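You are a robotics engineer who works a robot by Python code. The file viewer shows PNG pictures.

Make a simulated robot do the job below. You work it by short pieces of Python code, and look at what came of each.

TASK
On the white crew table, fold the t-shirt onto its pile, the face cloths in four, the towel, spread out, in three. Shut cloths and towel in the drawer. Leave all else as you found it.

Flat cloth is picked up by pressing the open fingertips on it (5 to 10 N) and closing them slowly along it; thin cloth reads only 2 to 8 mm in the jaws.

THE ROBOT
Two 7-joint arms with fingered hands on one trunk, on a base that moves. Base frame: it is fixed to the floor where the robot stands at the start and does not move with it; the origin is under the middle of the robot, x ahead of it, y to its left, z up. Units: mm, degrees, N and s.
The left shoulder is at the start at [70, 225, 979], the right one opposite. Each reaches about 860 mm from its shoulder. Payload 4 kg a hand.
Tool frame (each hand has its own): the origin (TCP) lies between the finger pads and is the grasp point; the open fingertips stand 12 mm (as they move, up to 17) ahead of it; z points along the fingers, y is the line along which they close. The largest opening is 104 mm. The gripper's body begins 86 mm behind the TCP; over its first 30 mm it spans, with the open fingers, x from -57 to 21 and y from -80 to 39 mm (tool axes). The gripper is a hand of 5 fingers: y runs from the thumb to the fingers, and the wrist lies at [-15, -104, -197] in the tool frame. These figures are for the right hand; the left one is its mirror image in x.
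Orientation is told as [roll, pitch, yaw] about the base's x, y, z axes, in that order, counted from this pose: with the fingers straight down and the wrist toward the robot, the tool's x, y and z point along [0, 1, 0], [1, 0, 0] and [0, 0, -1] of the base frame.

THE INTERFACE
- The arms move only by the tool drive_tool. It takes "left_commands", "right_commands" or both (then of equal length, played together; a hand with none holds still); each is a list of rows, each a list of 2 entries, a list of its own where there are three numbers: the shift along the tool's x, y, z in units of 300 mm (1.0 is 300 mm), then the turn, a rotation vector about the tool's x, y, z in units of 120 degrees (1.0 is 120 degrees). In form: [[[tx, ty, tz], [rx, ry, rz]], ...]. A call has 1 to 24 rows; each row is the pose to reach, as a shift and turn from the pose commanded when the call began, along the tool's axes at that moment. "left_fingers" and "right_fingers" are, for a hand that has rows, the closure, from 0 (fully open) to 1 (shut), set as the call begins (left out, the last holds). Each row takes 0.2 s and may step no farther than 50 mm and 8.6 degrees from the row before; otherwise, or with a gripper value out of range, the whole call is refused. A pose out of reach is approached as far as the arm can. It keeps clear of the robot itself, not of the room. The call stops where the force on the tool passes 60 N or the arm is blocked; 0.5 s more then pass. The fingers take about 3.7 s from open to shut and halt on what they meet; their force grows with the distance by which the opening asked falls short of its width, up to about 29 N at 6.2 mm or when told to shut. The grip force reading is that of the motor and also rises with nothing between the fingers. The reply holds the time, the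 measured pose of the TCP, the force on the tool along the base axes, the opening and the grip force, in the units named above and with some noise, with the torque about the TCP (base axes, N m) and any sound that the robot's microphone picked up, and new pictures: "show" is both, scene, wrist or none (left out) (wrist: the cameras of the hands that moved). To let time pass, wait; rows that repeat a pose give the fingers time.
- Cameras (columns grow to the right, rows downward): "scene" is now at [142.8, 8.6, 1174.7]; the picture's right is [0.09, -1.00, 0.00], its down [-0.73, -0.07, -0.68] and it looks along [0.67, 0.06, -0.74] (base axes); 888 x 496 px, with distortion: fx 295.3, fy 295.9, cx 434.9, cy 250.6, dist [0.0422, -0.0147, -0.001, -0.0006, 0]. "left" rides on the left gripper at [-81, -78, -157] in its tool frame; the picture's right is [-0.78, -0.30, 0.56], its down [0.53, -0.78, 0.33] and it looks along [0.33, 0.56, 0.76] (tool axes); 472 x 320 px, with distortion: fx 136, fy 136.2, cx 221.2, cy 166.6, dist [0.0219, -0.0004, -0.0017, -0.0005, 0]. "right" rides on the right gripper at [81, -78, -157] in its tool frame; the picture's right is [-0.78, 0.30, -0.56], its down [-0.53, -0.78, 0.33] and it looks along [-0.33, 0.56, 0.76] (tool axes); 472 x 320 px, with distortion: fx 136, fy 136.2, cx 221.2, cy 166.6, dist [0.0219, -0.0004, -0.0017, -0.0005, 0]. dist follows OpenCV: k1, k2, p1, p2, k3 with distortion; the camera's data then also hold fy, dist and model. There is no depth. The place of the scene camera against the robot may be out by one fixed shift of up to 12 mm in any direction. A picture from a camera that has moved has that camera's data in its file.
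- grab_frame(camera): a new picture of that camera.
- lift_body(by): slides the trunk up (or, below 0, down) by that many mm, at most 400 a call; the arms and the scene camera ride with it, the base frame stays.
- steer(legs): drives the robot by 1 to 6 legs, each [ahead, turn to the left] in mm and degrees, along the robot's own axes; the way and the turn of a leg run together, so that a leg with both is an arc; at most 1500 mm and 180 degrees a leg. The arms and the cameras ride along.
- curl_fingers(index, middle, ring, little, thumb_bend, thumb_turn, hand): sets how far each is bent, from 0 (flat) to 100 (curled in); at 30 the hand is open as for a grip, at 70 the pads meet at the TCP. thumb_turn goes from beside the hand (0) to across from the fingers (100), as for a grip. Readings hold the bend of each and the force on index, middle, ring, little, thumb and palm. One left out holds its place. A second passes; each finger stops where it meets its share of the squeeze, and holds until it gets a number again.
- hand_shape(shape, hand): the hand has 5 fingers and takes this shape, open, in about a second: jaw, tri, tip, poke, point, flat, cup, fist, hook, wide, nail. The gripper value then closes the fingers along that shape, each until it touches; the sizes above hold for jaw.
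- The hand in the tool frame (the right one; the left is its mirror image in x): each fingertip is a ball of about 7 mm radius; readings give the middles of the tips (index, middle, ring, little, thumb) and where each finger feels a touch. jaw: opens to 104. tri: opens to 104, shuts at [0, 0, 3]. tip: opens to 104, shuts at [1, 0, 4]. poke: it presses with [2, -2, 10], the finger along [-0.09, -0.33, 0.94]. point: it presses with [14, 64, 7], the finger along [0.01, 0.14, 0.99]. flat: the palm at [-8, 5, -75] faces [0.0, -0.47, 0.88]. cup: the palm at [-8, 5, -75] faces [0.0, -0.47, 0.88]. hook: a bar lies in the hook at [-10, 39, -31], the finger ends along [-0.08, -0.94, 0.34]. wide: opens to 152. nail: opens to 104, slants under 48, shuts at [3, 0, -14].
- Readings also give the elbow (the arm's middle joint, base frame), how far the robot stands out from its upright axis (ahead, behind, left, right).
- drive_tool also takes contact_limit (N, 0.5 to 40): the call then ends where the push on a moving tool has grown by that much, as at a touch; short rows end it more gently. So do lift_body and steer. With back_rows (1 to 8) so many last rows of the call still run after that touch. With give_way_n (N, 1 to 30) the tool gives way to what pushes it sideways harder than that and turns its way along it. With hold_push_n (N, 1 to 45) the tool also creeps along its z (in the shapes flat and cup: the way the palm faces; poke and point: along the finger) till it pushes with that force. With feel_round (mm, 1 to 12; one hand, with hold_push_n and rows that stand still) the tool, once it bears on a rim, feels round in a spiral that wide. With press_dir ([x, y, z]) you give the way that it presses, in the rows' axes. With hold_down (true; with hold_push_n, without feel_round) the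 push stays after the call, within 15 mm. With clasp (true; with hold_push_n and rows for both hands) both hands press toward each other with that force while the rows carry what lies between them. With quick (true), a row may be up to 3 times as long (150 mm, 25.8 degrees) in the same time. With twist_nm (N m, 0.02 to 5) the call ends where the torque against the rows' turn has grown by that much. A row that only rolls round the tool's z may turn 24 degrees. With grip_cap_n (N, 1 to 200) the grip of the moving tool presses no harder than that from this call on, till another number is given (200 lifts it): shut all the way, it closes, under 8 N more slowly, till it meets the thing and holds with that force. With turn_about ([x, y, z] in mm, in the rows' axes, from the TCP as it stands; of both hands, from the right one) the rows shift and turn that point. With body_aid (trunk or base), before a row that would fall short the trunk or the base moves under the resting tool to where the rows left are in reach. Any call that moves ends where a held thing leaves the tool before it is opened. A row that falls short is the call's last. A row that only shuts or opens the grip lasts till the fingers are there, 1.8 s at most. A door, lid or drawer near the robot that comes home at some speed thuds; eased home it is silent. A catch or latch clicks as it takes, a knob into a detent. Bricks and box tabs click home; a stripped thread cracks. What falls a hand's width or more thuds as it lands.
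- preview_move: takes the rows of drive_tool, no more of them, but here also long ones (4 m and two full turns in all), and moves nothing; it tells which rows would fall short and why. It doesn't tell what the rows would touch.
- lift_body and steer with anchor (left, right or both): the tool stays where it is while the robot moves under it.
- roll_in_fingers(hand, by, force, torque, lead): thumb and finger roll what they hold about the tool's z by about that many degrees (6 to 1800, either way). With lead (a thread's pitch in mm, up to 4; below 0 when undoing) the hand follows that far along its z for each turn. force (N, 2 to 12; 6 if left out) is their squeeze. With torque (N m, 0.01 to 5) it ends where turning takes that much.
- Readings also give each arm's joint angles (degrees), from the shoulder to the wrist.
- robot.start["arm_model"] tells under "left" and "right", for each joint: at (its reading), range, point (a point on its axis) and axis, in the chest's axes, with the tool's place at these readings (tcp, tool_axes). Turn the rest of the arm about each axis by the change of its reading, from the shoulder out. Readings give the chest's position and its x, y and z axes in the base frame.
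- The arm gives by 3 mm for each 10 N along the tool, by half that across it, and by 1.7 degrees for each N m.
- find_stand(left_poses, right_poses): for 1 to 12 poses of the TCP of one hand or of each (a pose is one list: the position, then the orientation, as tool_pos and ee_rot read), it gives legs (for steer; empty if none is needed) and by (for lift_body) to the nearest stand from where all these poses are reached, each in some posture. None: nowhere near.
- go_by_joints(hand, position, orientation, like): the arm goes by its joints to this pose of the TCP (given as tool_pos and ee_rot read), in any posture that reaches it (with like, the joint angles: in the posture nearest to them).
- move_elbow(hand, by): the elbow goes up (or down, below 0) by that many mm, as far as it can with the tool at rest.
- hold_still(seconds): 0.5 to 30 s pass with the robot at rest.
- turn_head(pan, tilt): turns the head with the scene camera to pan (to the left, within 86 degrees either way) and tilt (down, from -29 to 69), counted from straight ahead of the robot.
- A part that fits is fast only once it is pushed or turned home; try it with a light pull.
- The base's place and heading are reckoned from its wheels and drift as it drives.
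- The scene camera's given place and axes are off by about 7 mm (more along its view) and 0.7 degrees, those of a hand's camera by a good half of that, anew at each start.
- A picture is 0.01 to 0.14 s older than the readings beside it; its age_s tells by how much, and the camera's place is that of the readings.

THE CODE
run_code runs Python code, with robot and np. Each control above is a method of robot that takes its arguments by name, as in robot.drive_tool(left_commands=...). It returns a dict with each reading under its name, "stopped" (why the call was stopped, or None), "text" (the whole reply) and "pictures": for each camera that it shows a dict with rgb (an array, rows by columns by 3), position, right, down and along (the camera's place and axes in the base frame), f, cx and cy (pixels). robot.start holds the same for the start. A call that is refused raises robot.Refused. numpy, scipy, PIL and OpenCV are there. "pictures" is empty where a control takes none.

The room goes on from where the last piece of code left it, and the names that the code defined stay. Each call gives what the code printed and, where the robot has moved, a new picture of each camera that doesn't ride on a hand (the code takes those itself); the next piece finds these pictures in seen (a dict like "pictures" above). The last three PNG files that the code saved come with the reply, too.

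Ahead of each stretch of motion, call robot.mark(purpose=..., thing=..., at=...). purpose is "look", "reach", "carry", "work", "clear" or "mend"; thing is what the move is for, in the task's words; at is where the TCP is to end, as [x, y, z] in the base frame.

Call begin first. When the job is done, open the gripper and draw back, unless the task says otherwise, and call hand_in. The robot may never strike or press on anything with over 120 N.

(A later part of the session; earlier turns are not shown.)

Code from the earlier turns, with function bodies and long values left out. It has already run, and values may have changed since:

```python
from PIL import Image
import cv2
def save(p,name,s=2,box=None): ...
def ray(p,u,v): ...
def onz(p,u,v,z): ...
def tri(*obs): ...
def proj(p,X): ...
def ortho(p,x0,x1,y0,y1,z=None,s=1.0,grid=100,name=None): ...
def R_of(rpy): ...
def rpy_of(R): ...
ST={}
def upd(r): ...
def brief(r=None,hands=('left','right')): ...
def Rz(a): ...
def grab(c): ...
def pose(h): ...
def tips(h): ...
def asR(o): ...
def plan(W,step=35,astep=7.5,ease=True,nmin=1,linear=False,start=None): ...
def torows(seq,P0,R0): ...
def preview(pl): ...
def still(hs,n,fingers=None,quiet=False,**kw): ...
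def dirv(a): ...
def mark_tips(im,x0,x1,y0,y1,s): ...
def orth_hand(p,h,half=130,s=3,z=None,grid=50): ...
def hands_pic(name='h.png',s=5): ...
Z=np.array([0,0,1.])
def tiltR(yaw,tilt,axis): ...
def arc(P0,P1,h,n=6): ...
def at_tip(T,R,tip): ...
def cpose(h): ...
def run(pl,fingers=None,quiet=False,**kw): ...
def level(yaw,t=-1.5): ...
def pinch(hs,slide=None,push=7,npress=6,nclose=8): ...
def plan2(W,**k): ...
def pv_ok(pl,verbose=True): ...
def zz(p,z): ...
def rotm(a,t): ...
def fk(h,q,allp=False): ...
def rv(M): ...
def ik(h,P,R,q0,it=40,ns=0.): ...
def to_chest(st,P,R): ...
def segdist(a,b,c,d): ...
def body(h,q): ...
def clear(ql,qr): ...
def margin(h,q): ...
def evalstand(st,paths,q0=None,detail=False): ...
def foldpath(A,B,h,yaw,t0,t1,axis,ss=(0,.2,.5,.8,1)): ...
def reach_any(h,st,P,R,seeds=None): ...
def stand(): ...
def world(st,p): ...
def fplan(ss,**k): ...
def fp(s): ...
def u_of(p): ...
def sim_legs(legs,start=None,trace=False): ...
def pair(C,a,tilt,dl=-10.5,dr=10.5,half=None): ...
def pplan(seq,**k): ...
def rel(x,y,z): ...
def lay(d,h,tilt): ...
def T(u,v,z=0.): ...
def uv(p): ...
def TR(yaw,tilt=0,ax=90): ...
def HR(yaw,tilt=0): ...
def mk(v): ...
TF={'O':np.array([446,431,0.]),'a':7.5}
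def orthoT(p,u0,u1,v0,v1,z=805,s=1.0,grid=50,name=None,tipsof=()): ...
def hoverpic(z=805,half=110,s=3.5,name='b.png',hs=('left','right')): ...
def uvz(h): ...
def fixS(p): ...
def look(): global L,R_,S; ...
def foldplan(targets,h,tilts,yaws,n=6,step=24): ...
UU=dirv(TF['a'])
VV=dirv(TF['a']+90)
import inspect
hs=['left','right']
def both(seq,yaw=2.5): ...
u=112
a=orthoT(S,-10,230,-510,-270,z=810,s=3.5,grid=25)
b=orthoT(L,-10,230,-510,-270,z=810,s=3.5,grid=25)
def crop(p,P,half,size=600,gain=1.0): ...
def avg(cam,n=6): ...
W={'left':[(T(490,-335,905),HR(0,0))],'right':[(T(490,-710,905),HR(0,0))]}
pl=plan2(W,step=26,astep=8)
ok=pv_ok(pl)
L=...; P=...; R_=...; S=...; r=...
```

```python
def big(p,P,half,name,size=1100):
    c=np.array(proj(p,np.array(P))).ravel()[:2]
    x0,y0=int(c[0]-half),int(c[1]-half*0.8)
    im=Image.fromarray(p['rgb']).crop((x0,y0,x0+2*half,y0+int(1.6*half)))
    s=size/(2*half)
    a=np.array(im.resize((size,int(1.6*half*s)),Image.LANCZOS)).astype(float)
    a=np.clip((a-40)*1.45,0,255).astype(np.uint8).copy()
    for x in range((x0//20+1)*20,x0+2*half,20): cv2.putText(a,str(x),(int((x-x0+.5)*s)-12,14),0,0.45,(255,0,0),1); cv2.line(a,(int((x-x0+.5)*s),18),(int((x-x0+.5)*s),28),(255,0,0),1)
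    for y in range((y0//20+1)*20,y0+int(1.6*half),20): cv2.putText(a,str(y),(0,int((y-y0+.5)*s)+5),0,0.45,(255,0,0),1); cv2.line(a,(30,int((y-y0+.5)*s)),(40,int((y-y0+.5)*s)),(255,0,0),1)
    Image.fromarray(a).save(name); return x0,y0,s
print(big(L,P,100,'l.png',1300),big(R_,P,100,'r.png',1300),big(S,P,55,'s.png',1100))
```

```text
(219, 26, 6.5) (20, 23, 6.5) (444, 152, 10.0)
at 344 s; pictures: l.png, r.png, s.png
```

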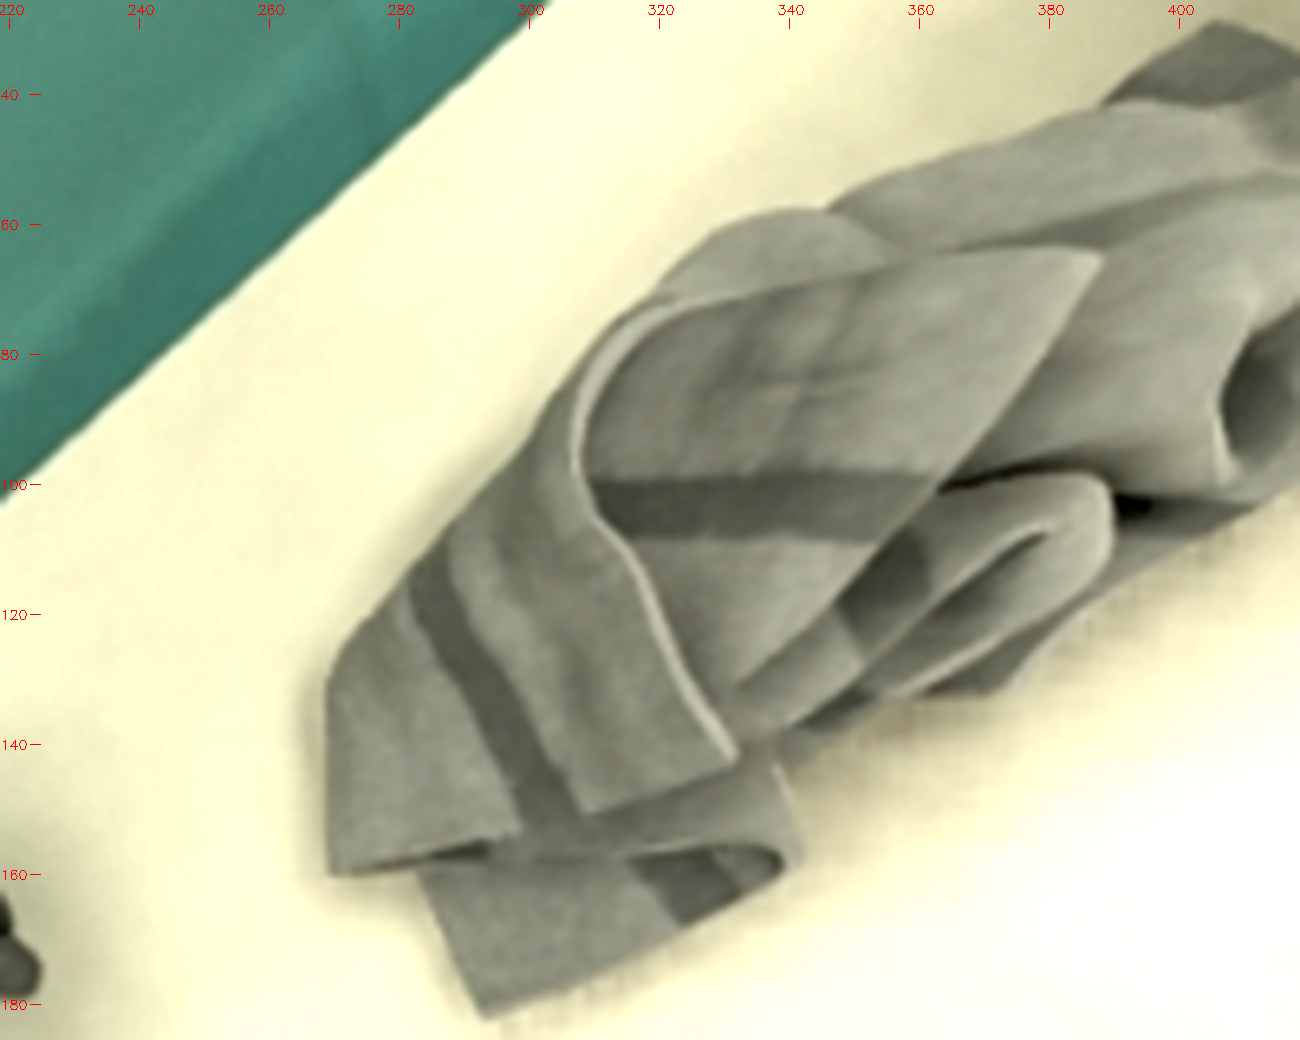

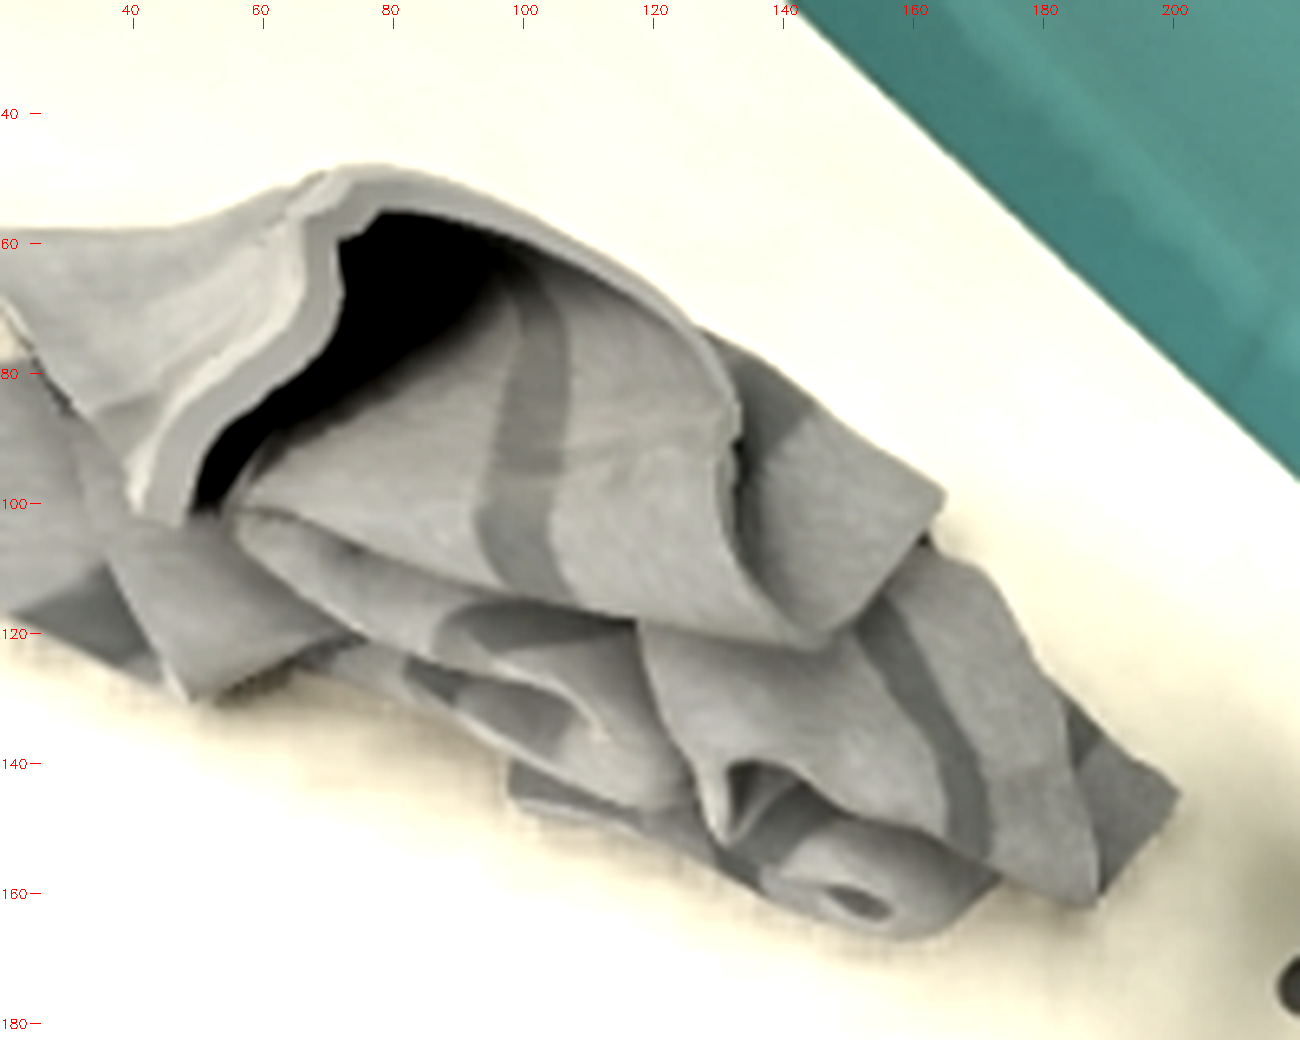

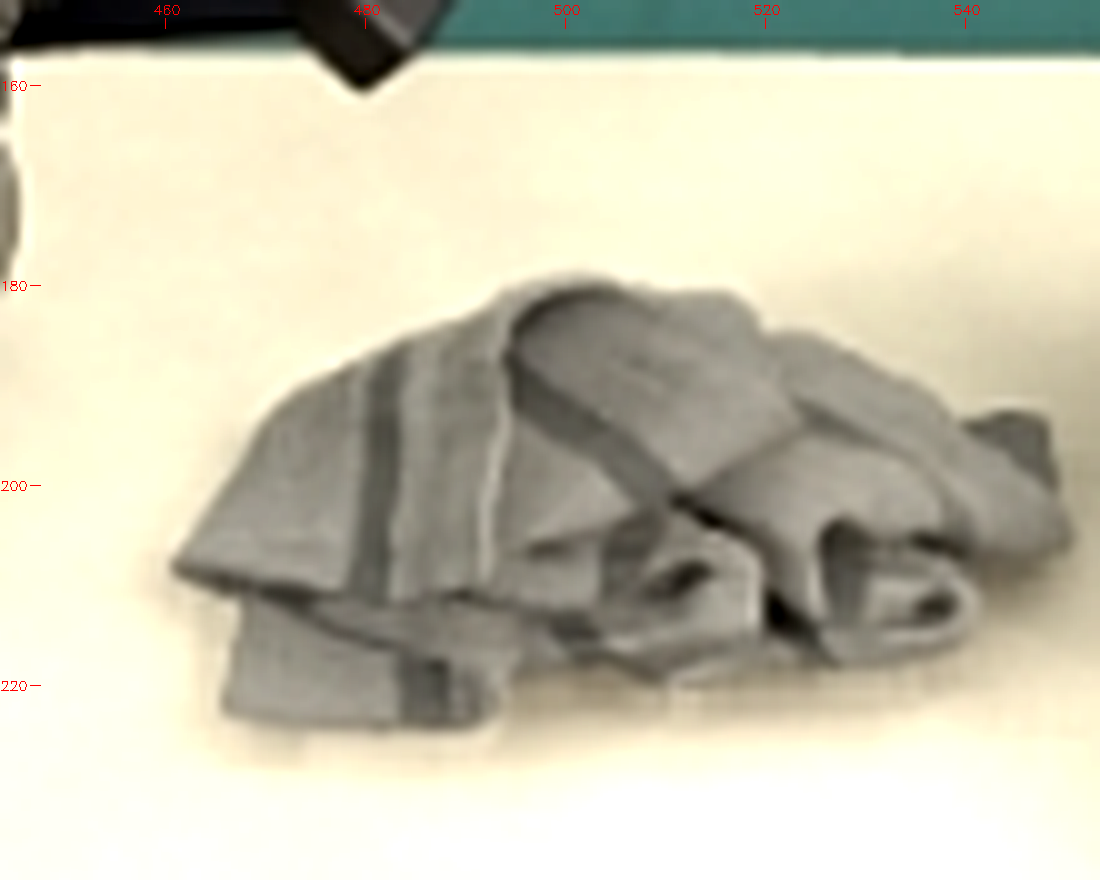

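```python
def tr(*obs):
    A=np.zeros((3,3));b=np.zeros(3);ds=[]
    for p,px in obs:
        o=np.array(p['position'],float); d=ray(p,*px) if len(inspect.signature(ray).parameters)>2 else ray(p,px)
        if isinstance(d,tuple): d=d[1]
        d=np.array(d).ravel(); d=d/np.linalg.norm(d); M=np.eye(3)-np.outer(d,d); A+=M;b+=M@o; ds.append((o,M))
    X=np.linalg.solve(A,b); return np.r_[uv(X),X[2]].round(1), round(max(np.linalg.norm(M@(X-o)) for o,M in ds),1)
print('A',tr((L,(331,142)),(R_,(45,103))),tr((L,(331,142)),(R_,(45,103)),(S,(492,211))))
print('U1',tr((L,(269.5,160)),(S,(461,208.5))))
print('U2',tr((L,(340,159)),(R_,(50,129))))
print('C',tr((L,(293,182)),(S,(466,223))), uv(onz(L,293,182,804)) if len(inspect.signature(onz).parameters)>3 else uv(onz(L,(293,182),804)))
print('B',tr((L,(388,66)),(R_,(146,122))))
RP=np.array([(44.5,103),(47,91),(56,82),(67,73),(68.5,62),(75,53),(85,52),(100,57),(117,67),(128,77),(133,88)],float)
RP=np.vstack([np.linspace(RP[i],RP[i+1],10) for i in range(len(RP)-1)])
for q in [(331,142),(324,131),(318,117),(310,105),(307,93),(312,79),(322,72),(345,68)]:
    c=[tr((L,q),(R_,tuple(x))) for x in RP]; i=int(np.argmin([e for _,e in c])); print(q,RP[i].round(),c[i])
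print('inner fold',tr((L,(331,132)),(R_,(55,102))))
```

```text
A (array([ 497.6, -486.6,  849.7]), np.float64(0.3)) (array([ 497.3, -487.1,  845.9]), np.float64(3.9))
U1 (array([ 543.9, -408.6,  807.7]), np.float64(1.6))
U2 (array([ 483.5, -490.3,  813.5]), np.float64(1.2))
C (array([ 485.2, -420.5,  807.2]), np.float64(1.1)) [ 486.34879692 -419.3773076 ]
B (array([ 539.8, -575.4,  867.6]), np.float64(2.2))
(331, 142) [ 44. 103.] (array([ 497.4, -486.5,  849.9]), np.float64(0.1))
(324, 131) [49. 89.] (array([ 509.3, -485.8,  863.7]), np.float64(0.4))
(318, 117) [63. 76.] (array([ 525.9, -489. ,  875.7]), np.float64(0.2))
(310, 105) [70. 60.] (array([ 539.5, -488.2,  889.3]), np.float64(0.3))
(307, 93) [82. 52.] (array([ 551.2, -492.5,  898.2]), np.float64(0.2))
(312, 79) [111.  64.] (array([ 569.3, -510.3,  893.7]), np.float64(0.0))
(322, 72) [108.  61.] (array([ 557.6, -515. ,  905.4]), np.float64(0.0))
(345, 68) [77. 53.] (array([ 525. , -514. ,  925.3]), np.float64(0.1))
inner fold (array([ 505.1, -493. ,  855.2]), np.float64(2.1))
at 344 s; pictures: none, as the robot has not moved
```

```python
print('stripe on ridge',tr((L,(362,100)),(R_,(107,115))),tr((L,(353,109)),(R_,(96,112))))
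def match(qs,RP):
    RP=np.array(RP,float); RP=np.vstack([np.linspace(RP[i],RP[i+1],15) for i in range(len(RP)-1)])
    for q in qs:
        c=[tr((L,q),(R_,tuple(x))) for x in RP]; i=int(np.argmin([e for _,e in c])); print(q,RP[i].round(),c[i])
match([(350,98),(335,99),(320,99.5),(311,100)],[(107,115),(104,105),(105,95),(107,80),(105,70),(100,62)])
match([(340,108),(325,108),(315,108)],[(96,112),(92.5,103),(95,92),(98,78),(98,68)])
print('2nd layer fold end',tr((L,(337.5,143)),(R_,(72,121))))
match([(331,142),(320,146),(308,150),(298,153)],[(42,103),(38,96),(32,86),(25,77),(20,68)])
```

```text
stripe on ridge (array([ 520.3, -536.9,  862.5]), np.float64(0.3)) (array([ 517.4, -525.8,  859.4]), np.float64(0.0))
(350, 98) [104. 104.] (array([ 527.9, -528.7,  868.9]), np.float64(0.1))
(335, 99) [105.  96.] (array([ 540.5, -520.6,  866.3]), np.float64(0.1))
(320, 99.5) [106.  88.] (array([ 555.4, -511.4,  864.1]), np.float64(0.2))
(311, 100) [107.  82.] (array([ 565.5, -505.1,  862. ]), np.float64(0.3))
(340, 108) [ 93. 101.] (array([ 526.2, -516.6,  864.2]), np.float64(0.2))
(325, 108) [95. 92.] (array([ 540.7, -508.1,  861.5]), np.float64(0.1))
(315, 108) [96. 86.] (array([ 551.5, -501.6,  859.3]), np.float64(0.0))
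2nd layer fold end (array([ 503.9, -500.5,  822.2]), np.float64(1.6))
(331, 142) [ 41. 102.] (array([ 496.1, -485.6,  852.6]), np.float64(0.1))
(320, 146) [39. 98.] (array([ 502.3, -475.6,  844.5]), np.float64(0.0))
(308, 150) [36. 92.] (array([ 510.1, -463.1,  835. ]), np.float64(0.1))
(298, 153) [32. 87.] (array([ 517.5, -450.9,  827.7]), np.float64(0.1))
at 344 s; pictures: none, as the robot has not moved
```

```python
def TV(a): return a[0]*UU+a[1]*VV+a[2]*Z
def Ryz(y,z):
    z=TV(z);z/=np.linalg.norm(z); y=TV(y); y=y-(y@z)*z; y/=np.linalg.norm(y); return np.column_stack([np.cross(y,z),y,z])
print(UU,VV)
RA=Ryz((0.0,0.76,0.64),(0.5,0.56,-0.66))
nA=TV(np.array([-.53,.62,.58]))
Hh=T(528,-489,878)
thumb=Hh+TV(np.array([.47,.8,-.42]))*10-nA*12
PA=thumb-RA@np.array([0,-22,3])
print('thumb',uv(thumb),thumb[2],'TCP',uv(PA),PA[2],rpy_of(RA))
def P6(P,R): return list(map(float,P))+list(map(float,rpy_of(R)))
rp=[P6(PA-RA[:,2]*45,RA),P6(PA,RA),P6(T(470,-640,940),RA)]
lp=[P6(T(503,-440,815),HR(-25,0))]
print(robot.find_stand(right_poses=rp)['text'])
print(robot.find_stand(left_poses=lp)['text'])
print(robot.find_stand(left_poses=lp,right_poses=rp)['text'])
```

```text
[0.99144486 0.13052619 0.        ] [-0.13052619  0.99144486  0.        ]
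thumb [ 539.06 -488.44] 866.8399999999999 TCP [ 537.52394363 -473.33224943] 883.0386543777855 [-30.09148501 -40.26069609  97.62100463]
legs: [[150.0, 0.0]]
by: -100.0
legs: [[0.0, -26.6], [167.7, 0.0], [0.0, 26.6]]
by: 0.0
legs: [[0.0, -26.6], [167.7, 0.0], [0.0, 26.6]]
by: -100.0
at 344 s; pictures: scene
```

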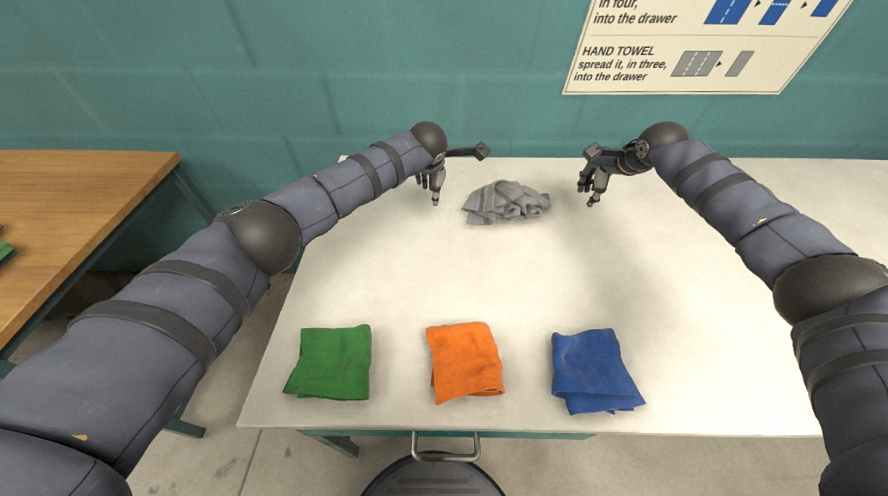

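```python
st0=stand(); print(st0, uv(np.array([st0[0],st0[1],0])), [k for k in ST if 'reach' in k or 'out' in k], {k:ST[k] for k in ST if 'out' in k})
qk=[k for k in ST if 'joint' in k and 'angle' in k]; print(qk)
def stT(u,v,hd,cz):
    p=T(u,v,0); return (p[0],p[1],TF['a']+hd,cz)
for cz in (1200,1100,1030):
  for u0 in (-238,-205):
    for hd in (0,-15,-25):
        st=stT(u0,-343,hd,cz)
        res=[]
        for yw in (0,-25,-45):
            res.append(reach_any('left',st,T(503,-440,815),HR(yw,0)) is not None)
        rr=[]
        for yy,zz in (((0,.76,.64),(.5,.56,-.66)),((.2,.7,.68),(.6,.45,-.66)),((.3,.65,.7),(.7,.35,-.6))):
            R=Ryz(yy,zz); rr.append(reach_any('right',st,thumb-R@np.array([0,-22,3]),R) is not None)
        print(cz,u0,hd,res,rr)
```

```text
(254.5, 59.9, 8.4, 1199.1) [-238.29996089 -342.92942225] ['stands out', "left joints allow a turn about the tool's z of", "right joints allow a turn about the tool's z of", 'left hand out of reach, approached as far as the arm can'] {'stands out': [790.0, 270.0, 310.0, 510.0], "left joints allow a turn about the tool's z of": [50.0, -40.0], "right joints allow a turn about the tool's z of": [80.0, -40.0], 'left hand out of reach, approached as far as the arm can': 'row 2 (row 2: joint 4 at its end (1 is at the shoulder); short by 4.0 mm and 0.0 degrees)'}
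['left_joint angles', 'right_joint angles']
1200 -238 0 [False, False, False] [False, True, True]
1200 -238 -15 [True, True, True] [False, False, False]
1200 -238 -25 [True, True, True] [False, False, False]
1200 -205 0 [False, True, False] [False, True, True]
1200 -205 -15 [True, True, True] [False, False, True]
1200 -205 -25 [True, True, True] [False, False, False]
1100 -238 0 [False, False, False] [False, True, True]
1100 -238 -15 [True, True, True] [False, False, True]
1100 -238 -25 [True, True, True] [False, False, False]
1100 -205 0 [True, True, True] [True, True, True]
1100 -205 -15 [True, True, True] [False, True, True]
1100 -205 -25 [True, True, True] [False, False, True]
1030 -238 0 [False, True, False] [True, True, True]
1030 -238 -15 [True, True, True] [False, False, True]
1030 -238 -25 [True, True, True] [False, False, False]
1030 -205 0 [True, True, True] [True, True, True]
1030 -205 -15 [True, True, True] [False, True, True]
1030 -205 -25 [True, True, True] [False, False, True]
at 344 s; pictures: none, as the robot has not moved
```

```python
RA=Ryz((.2,.7,.68),(.6,.45,-.66))
tho=np.array([0,-22,3.])
def at_thumb(u,v,z,R=RA): return (T(u,v,z)-R@tho,R)
from scipy.spatial.transform import Rotation as Rot, Slerp
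def mixR(R0,R1,s): return Slerp([0,1],Rot.from_matrix([R0,R1]))(s).as_matrix()
R0=pose('right')[1]
W={'right':[(T(505,-610,930),mixR(R0,RA,.6)),at_thumb(526,-535,900),at_thumb(531,-511,879)]}
pl=plan2(W,step=20,astep=7.5)
ok=pv_ok(pl) and pv_ok(plan2({'right':W['right']+[at_thumb(535,-487,866)]},step=20,astep=7.5)); print(len(pl['right']),ok)
if ok:
    robot.mark(purpose='reach',thing='towel',at=list(map(float,at_thumb(535,-487,866)[0])))
    r=run(pl,fingers={'right':0.7})
    look()
    print([np.r_[uv(t),t[2]].round() for t in tips('right')])
    P=T(530,-490,875)
    Image.fromarray(np.hstack([crop(S,P,40),crop(L,P,55),crop(R_,P,55)])).save('b.png')
```

```text
14 True
   right joints allow a turn about the tool's z of : [80.0, -10.0]
right pos [1041.1, 8.3, 895.3] rot [-26.8, -42.5, 81.1] F [-2.2, -1.2, 0.6] w 32.9 gf 0.1 ff [0.0, 0.0, 0.1, 0.0, 0.0, 0.1] elb [632.0, -202.0, 1025.0]
t 347.3 base [254.6, 59.0, 8.4] chest [254.6, 59.5, 1200.0]
[array([ 538., -476.,  907.]), array([ 550., -485.,  912.]), array([ 561., -496.,  919.]), array([ 566., -508.,  935.]), array([ 532., -513.,  877.])]
at 347 s; pictures: scene, b.png
```

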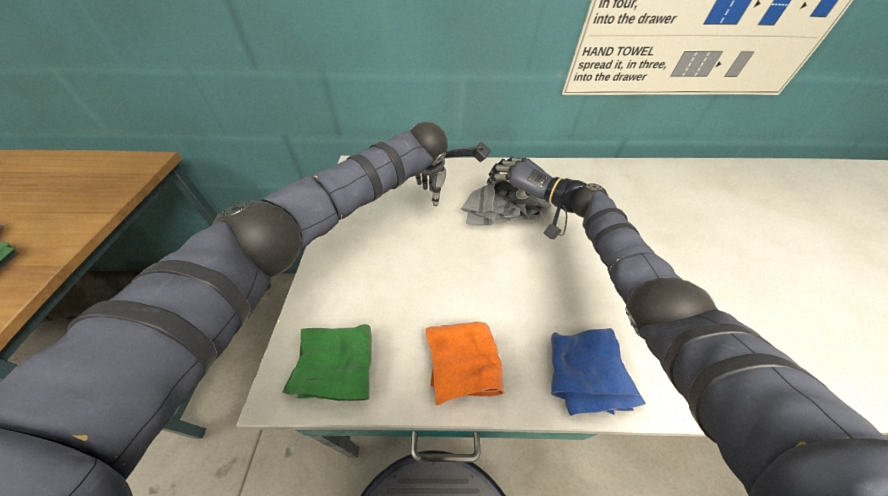

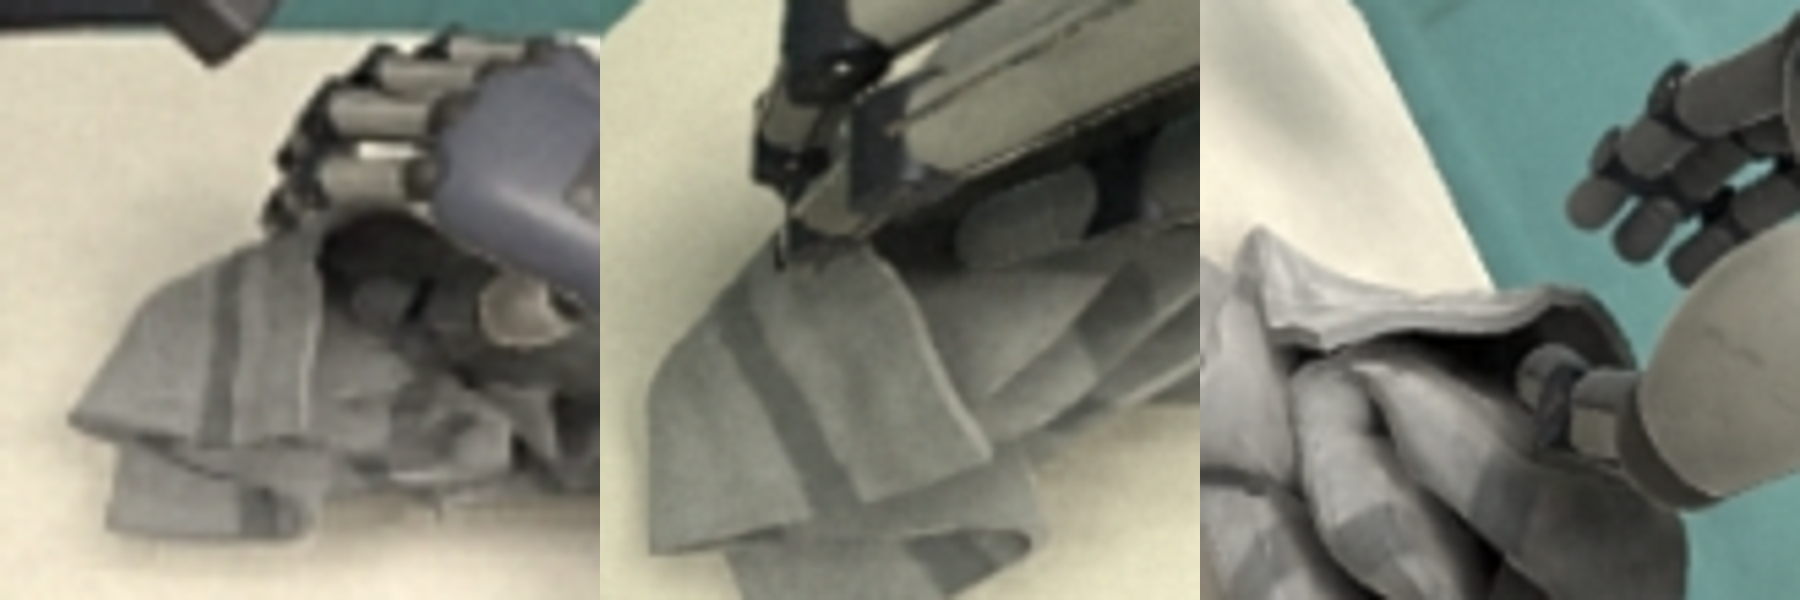

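```python
pl=plan2({'right':[at_thumb(532,-498,871),at_thumb(533,-483,865)]},step=10)
r=run(pl,quiet=True)
r=still(['right'],6,fingers={'right':1})
look()
P=T(530,-490,875)
Image.fromarray(np.hstack([crop(S,P,40),crop(L,P,55),crop(R_,P,55)])).save('b.png')
```

```text
left_mean force : [-0.1, -0.73, -0.39]
   right_mean force : [-1.79, -0.92, -0.21]
   right joints allow a turn about the tool's z of : [80.0, -10.0]
right pos [1038.7, 35.2, 881.9] rot [-26.8, -42.4, 81.1] F [-1.8, -0.9, -0.2] w 0.0 gf 20.3 ff [0.0, 0.0, 0.0, 0.0, 0.0, 0.1] elb [633.0, -183.0, 1022.0]
t 351.5 base [254.6, 59.0, 8.4] chest [254.6, 59.6, 1200.0]
at 352 s; pictures: scene, b.png
```

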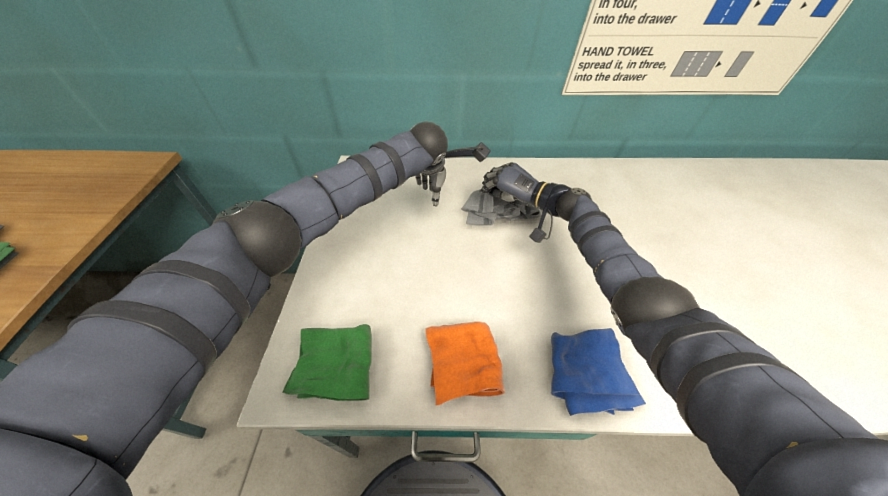

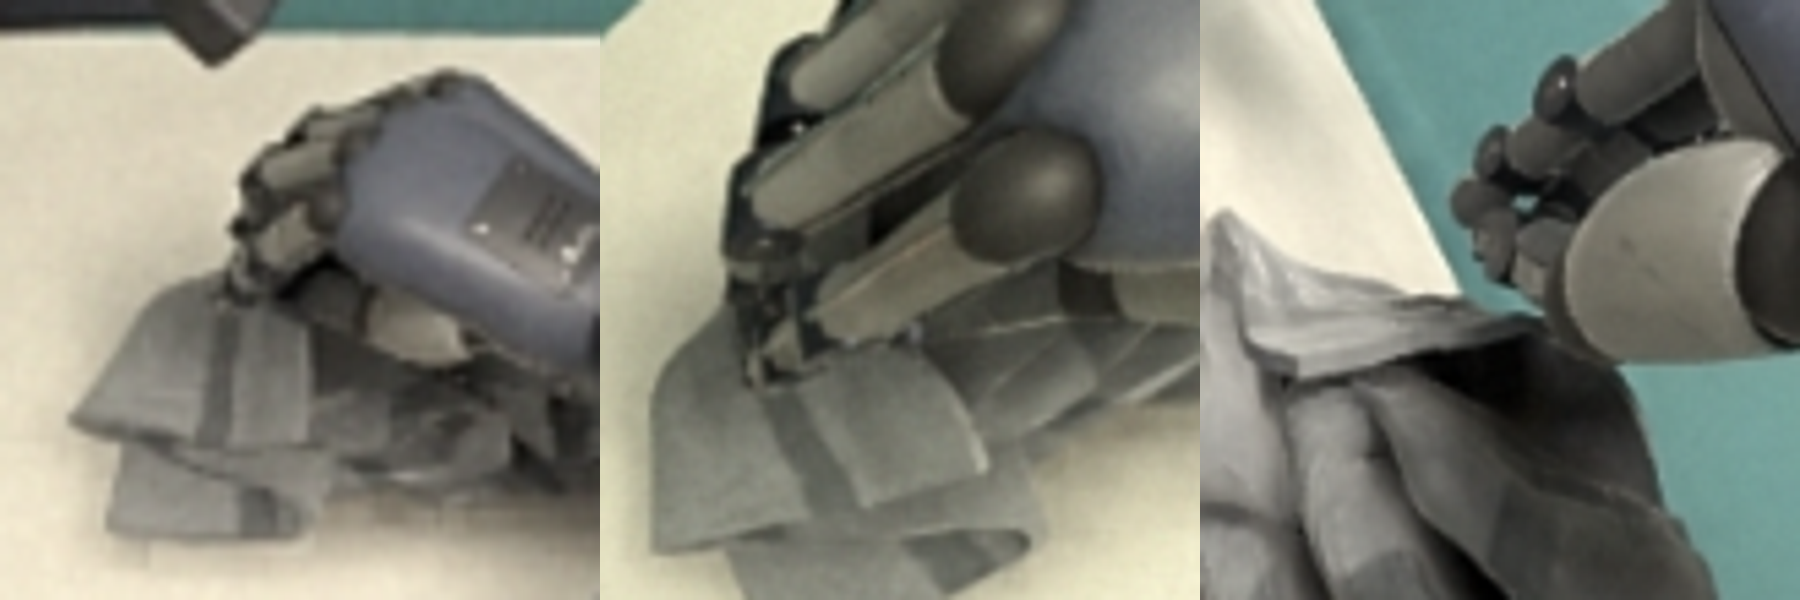

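```python
S=avg('scene');L=avg('left');R_=avg('right')
P=T(520,-475,860)
print(big(L,P,65,'l.png',1200),big(R_,P,75,'r.png',1200))
print([np.r_[uv(t),t[2]].round() for t in tips('right')])
```

```text
(245, 80, 9.23076923076923) (128, 140, 8.0)
[array([ 535., -460.,  881.]), array([ 547., -474.,  884.]), array([ 558., -483.,  893.]), array([ 562., -496.,  907.]), array([ 537., -470.,  879.])]
at 352 s; pictures: l.png, r.png
```

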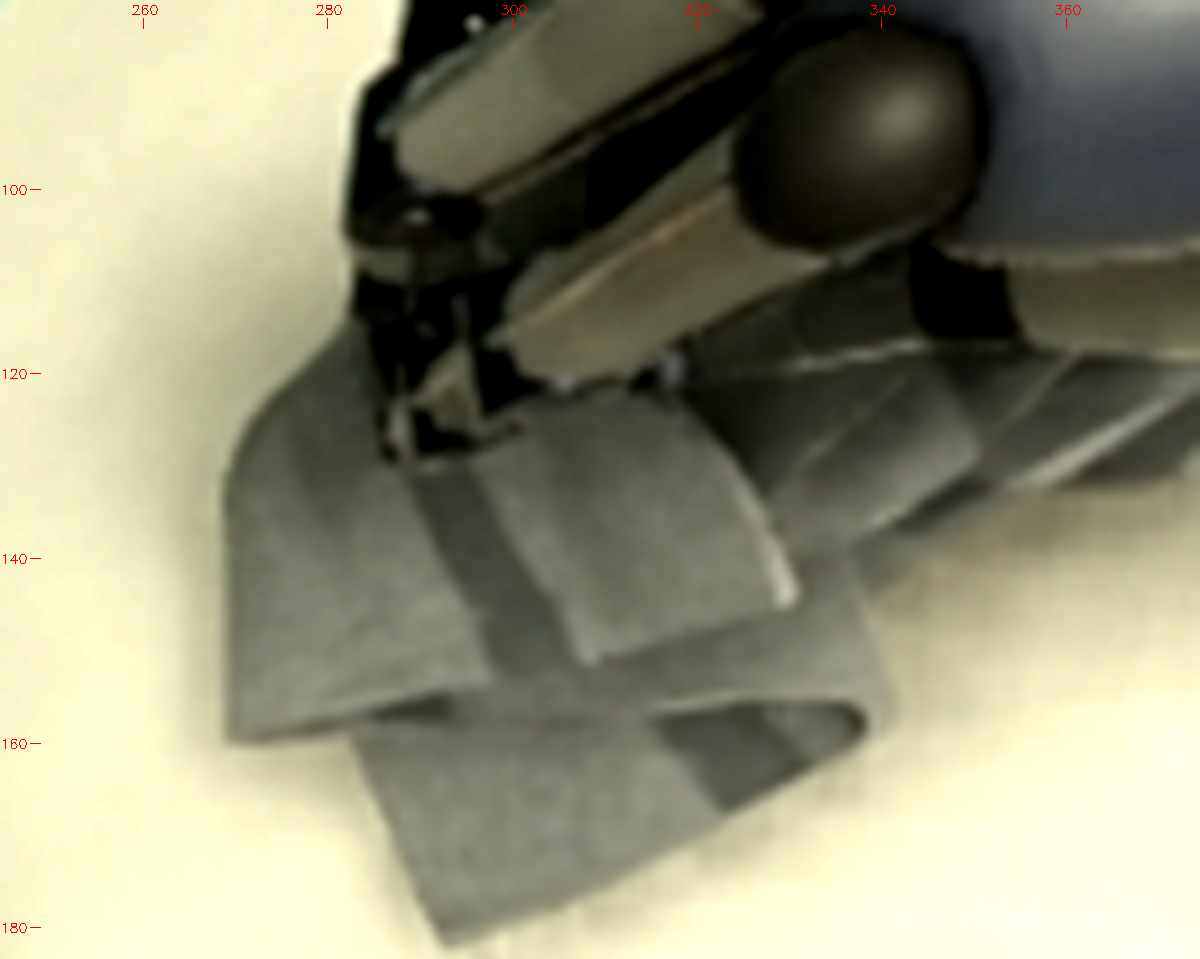

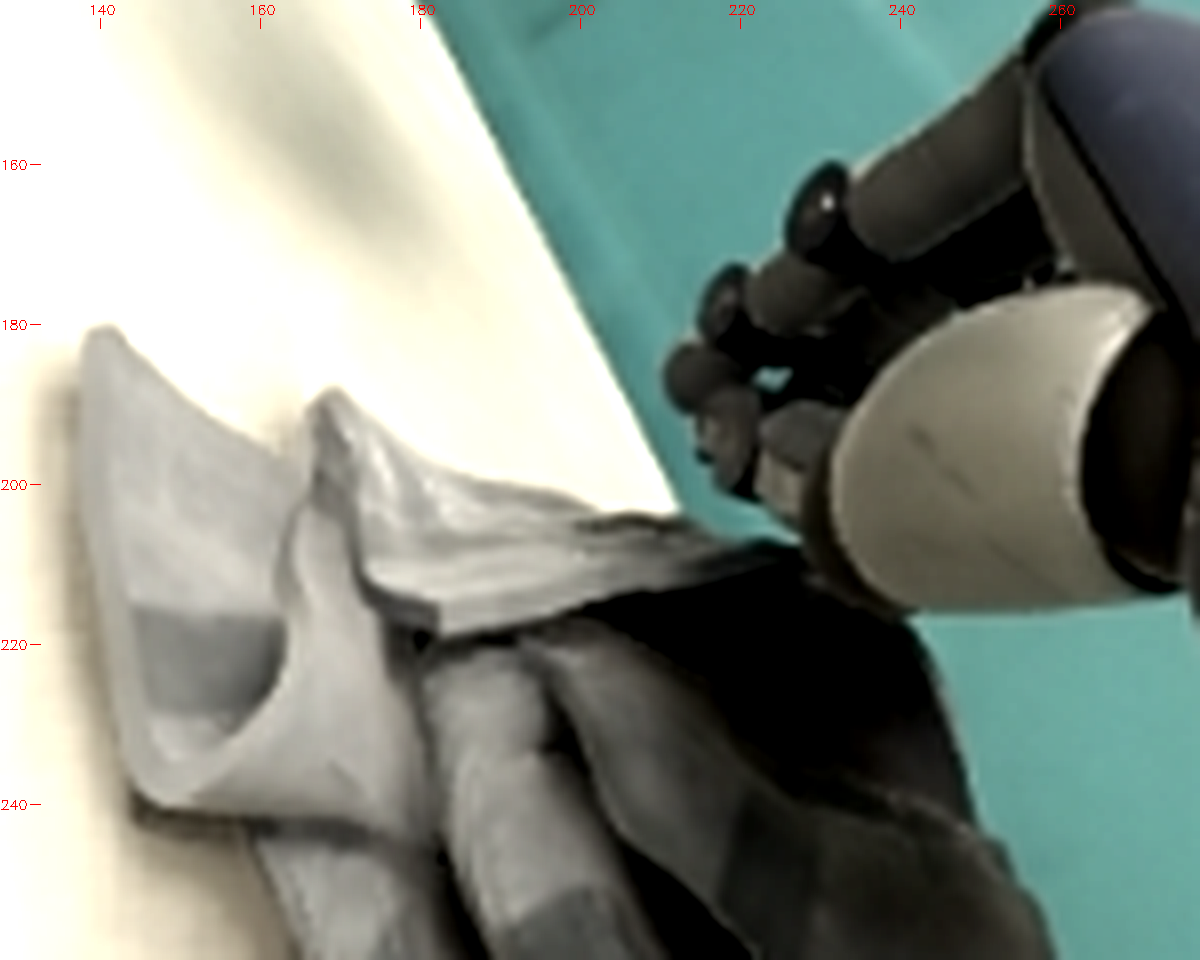

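```python
robot.mark(purpose='mend',thing='towel',at=list(map(float,at_thumb(533,-515,875)[0])))
pl=plan2({'right':[at_thumb(531,-502,877),at_thumb(533,-518,874)]},step=7)
r=run(pl,fingers={'right':0.62})
S=avg('scene');L=avg('left');R_=avg('right')
P=T(520,-475,860)
print(big(L,P,65,'l.png',1000),big(R_,P,75,'r.png',1000))
print([np.r_[uv(t),t[2]].round() for t in tips('right')])
```

```text
right joints allow a turn about the tool's z of : [80.0, -10.0]
right pos [1042.6, 2.0, 891.4] rot [-26.9, -42.5, 81.1] F [-3.4, 2.2, 0.7] w 38.2 gf 0.1 ff [0.0, 0.0, 0.1, 0.0, 0.1, 0.1] elb [635.0, -199.0, 1028.0]
t 353.8 base [254.6, 59.0, 8.4] chest [254.6, 59.6, 1200.0]
(245, 80, 7.6923076923076925) (113, 124, 6.666666666666667)
[array([ 539., -479.,  905.]), array([ 553., -488.,  910.]), array([ 563., -499.,  919.]), array([ 567., -511.,  932.]), array([ 531., -522.,  870.])]
at 354 s; pictures: scene, l.png, r.png
```

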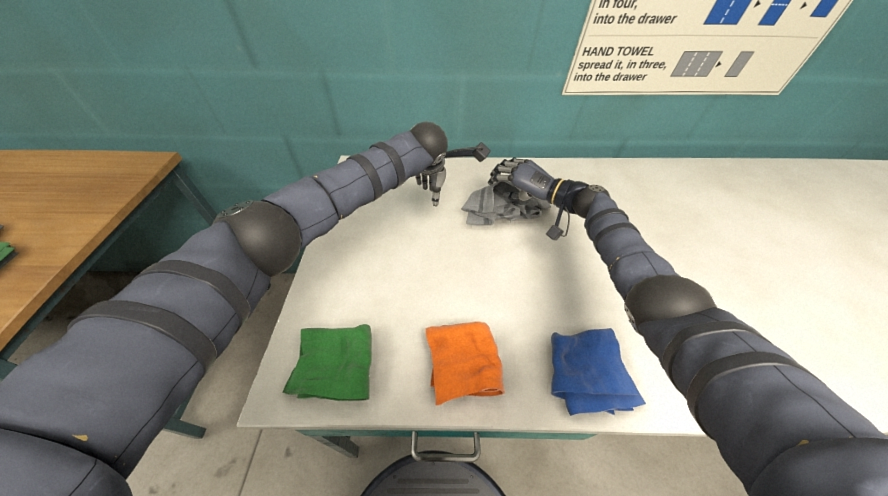

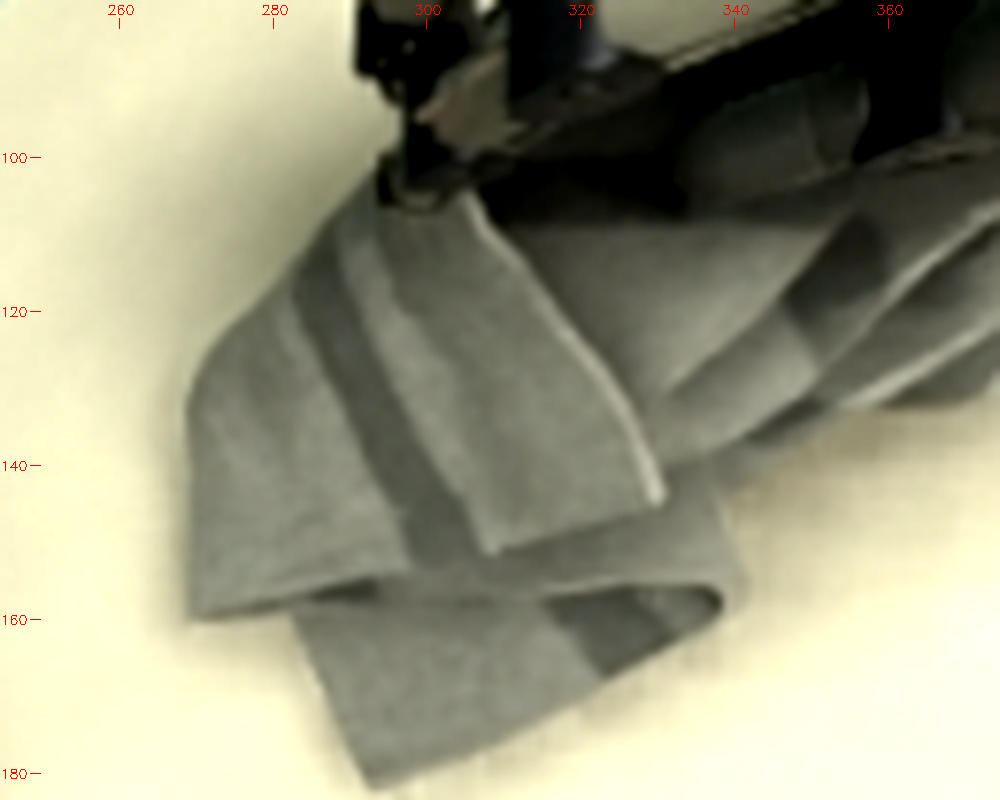

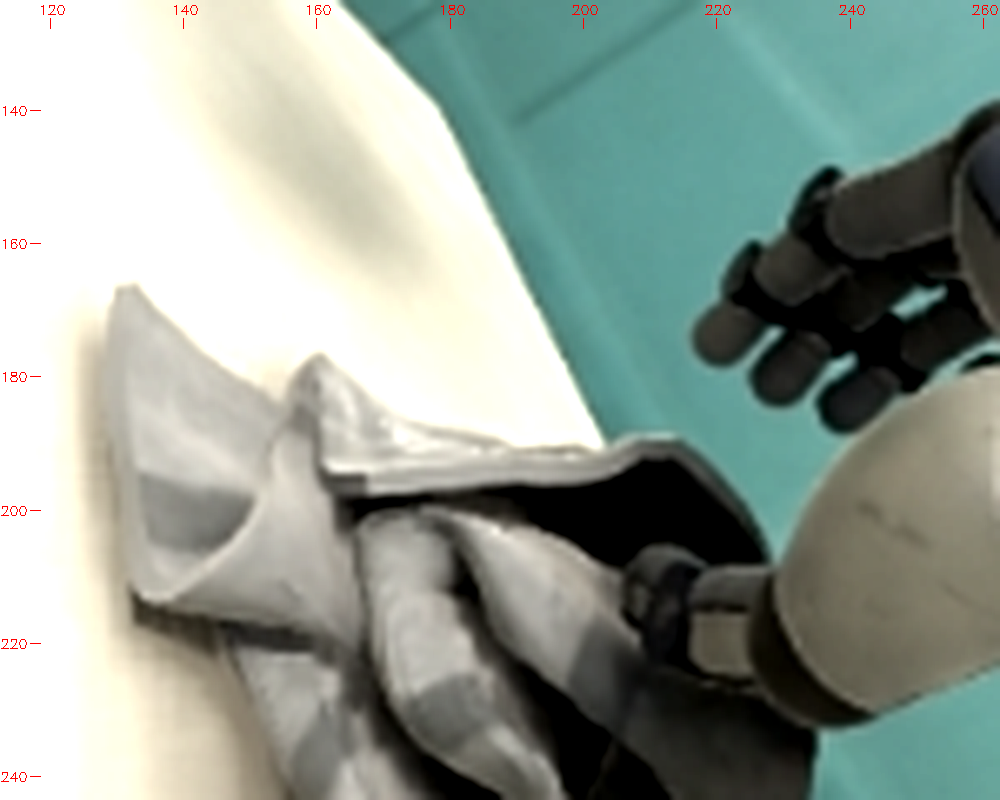

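```python
tho=np.array([0,-26,3.])
robot.mark(purpose='reach',thing='towel',at=list(map(float,at_thumb(537,-478,853)[0])))
pl=plan2({'right':[at_thumb(537,-505,861),at_thumb(539,-490,857),at_thumb(538,-478,853)]},step=9)
r=run(pl)
look()
P=T(520,-475,860)
Image.fromarray(np.hstack([crop(S,P,40),crop(L,P,55,gain=1.3),crop(R_,P,55,gain=1.3)])).save('b.png')
print([np.r_[uv(t),t[2]].round() for t in tips('right')])
```

```text
right joints allow a turn about the tool's z of : [80.0, 0.0]
right pos [1043.3, 44.8, 871.6] rot [-26.1, -42.3, 80.6] F [-2.0, -1.0, 0.0] w 38.2 gf 0.1 ff [0.0, 0.1, 0.0, 0.0, 0.0, 0.0] elb [645.0, -161.0, 1039.0]
t 355.5 base [254.6, 59.0, 8.4] chest [254.5, 59.4, 1200.0]
[array([ 545., -436.,  885.]), array([ 559., -446.,  890.]), array([ 569., -457.,  899.]), array([ 574., -469.,  912.]), array([ 537., -479.,  851.])]
at 356 s; pictures: scene, b.png
```

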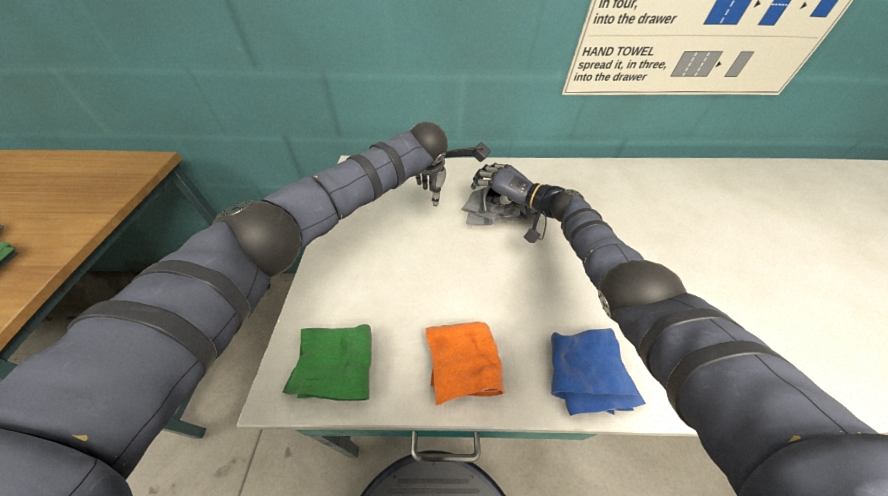

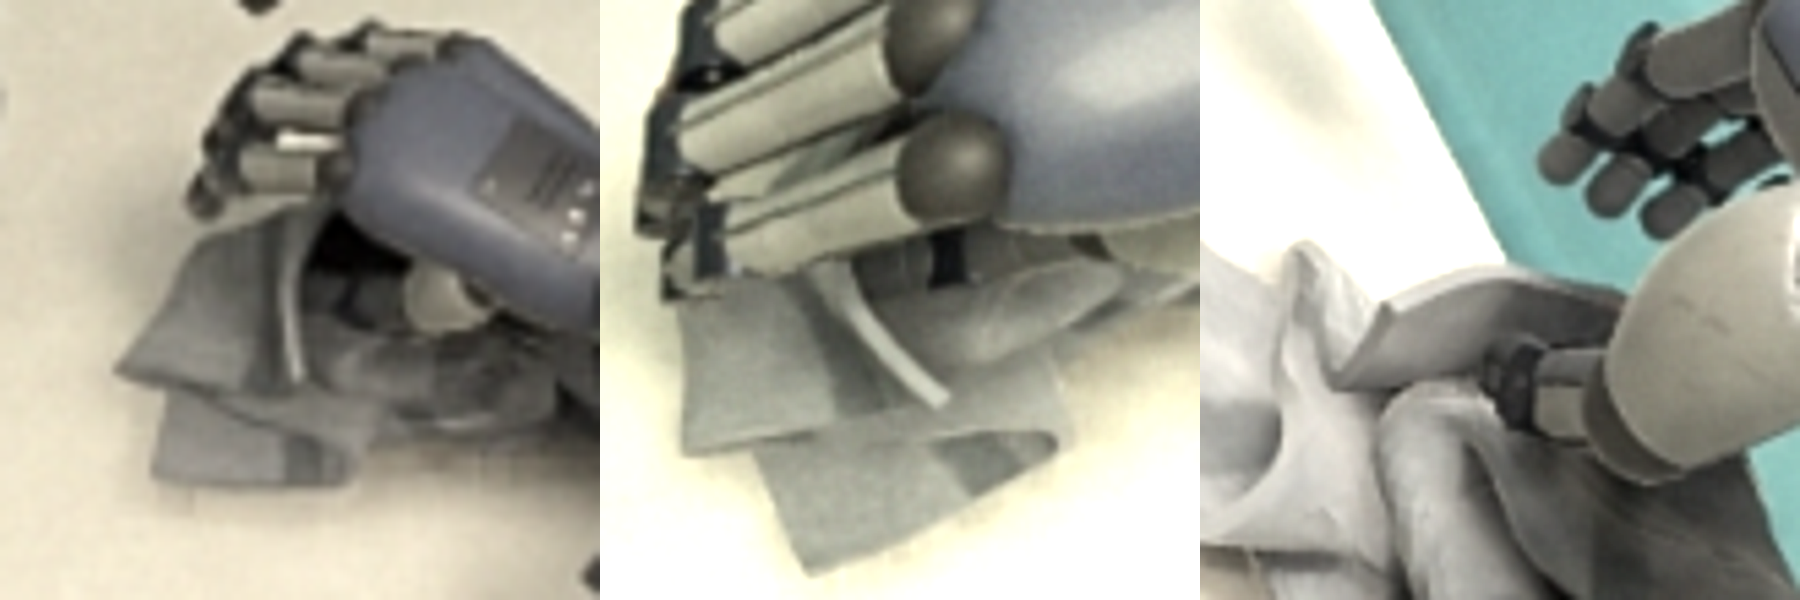

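```python
rows=[[[8*min(1,(i+1)/5)/300,-8*min(1,(i+1)/6)/300,0],[0,0,0]] for i in range(8)]
r=upd(robot.drive_tool(right_commands=rows,right_fingers=1)); brief(r,['right'])
robot.mark(purpose='work',thing='towel',at=list(map(float,T(480,-560,935))))
pl=plan2({'right':[(T(520,-475,900),RA),(T(485,-555,935),mixR(RA,HR(60,-35),.5))]},step=14)
r=run(pl)
look()
P=T(520,-500,860)
Image.fromarray(np.hstack([crop(S,P,55),crop(L,P,85,gain=1.1),crop(R_,P,85,gain=1.1)])).save('b.png')
```

```text
left_mean force : [-0.09, -0.72, -0.44]
   right_mean force : [-1.57, -0.41, 0.43]
   right joints allow a turn about the tool's z of : [80.0, 0.0]
right pos [1035.3, 42.1, 863.4] rot [-26.1, -42.3, 80.6] F [-1.5, -0.4, 0.3] w 0.0 gf 29.0 ff [0.1, 0.0, 0.0, 0.0, 0.1, 0.0] elb [635.0, -171.0, 1023.0]
t 357.8 base [254.6, 59.0, 8.4] chest [254.6, 59.6, 1200.0]
   right joints allow a turn about the tool's z of : [30.0, -30.0]
right pos [999.9, -56.1, 936.4] rot [-12.8, -39.1, 73.5] F [-1.3, -0.6, 0.4] w 0.0 gf 28.9 ff [0.0, 0.0, 0.0, 0.0, 0.0, 0.0] elb [606.0, -286.0, 1029.0]
t 360.9 base [254.6, 59.0, 8.4] chest [254.6, 59.4, 1200.0]
at 361 s; pictures: scene, b.png
```

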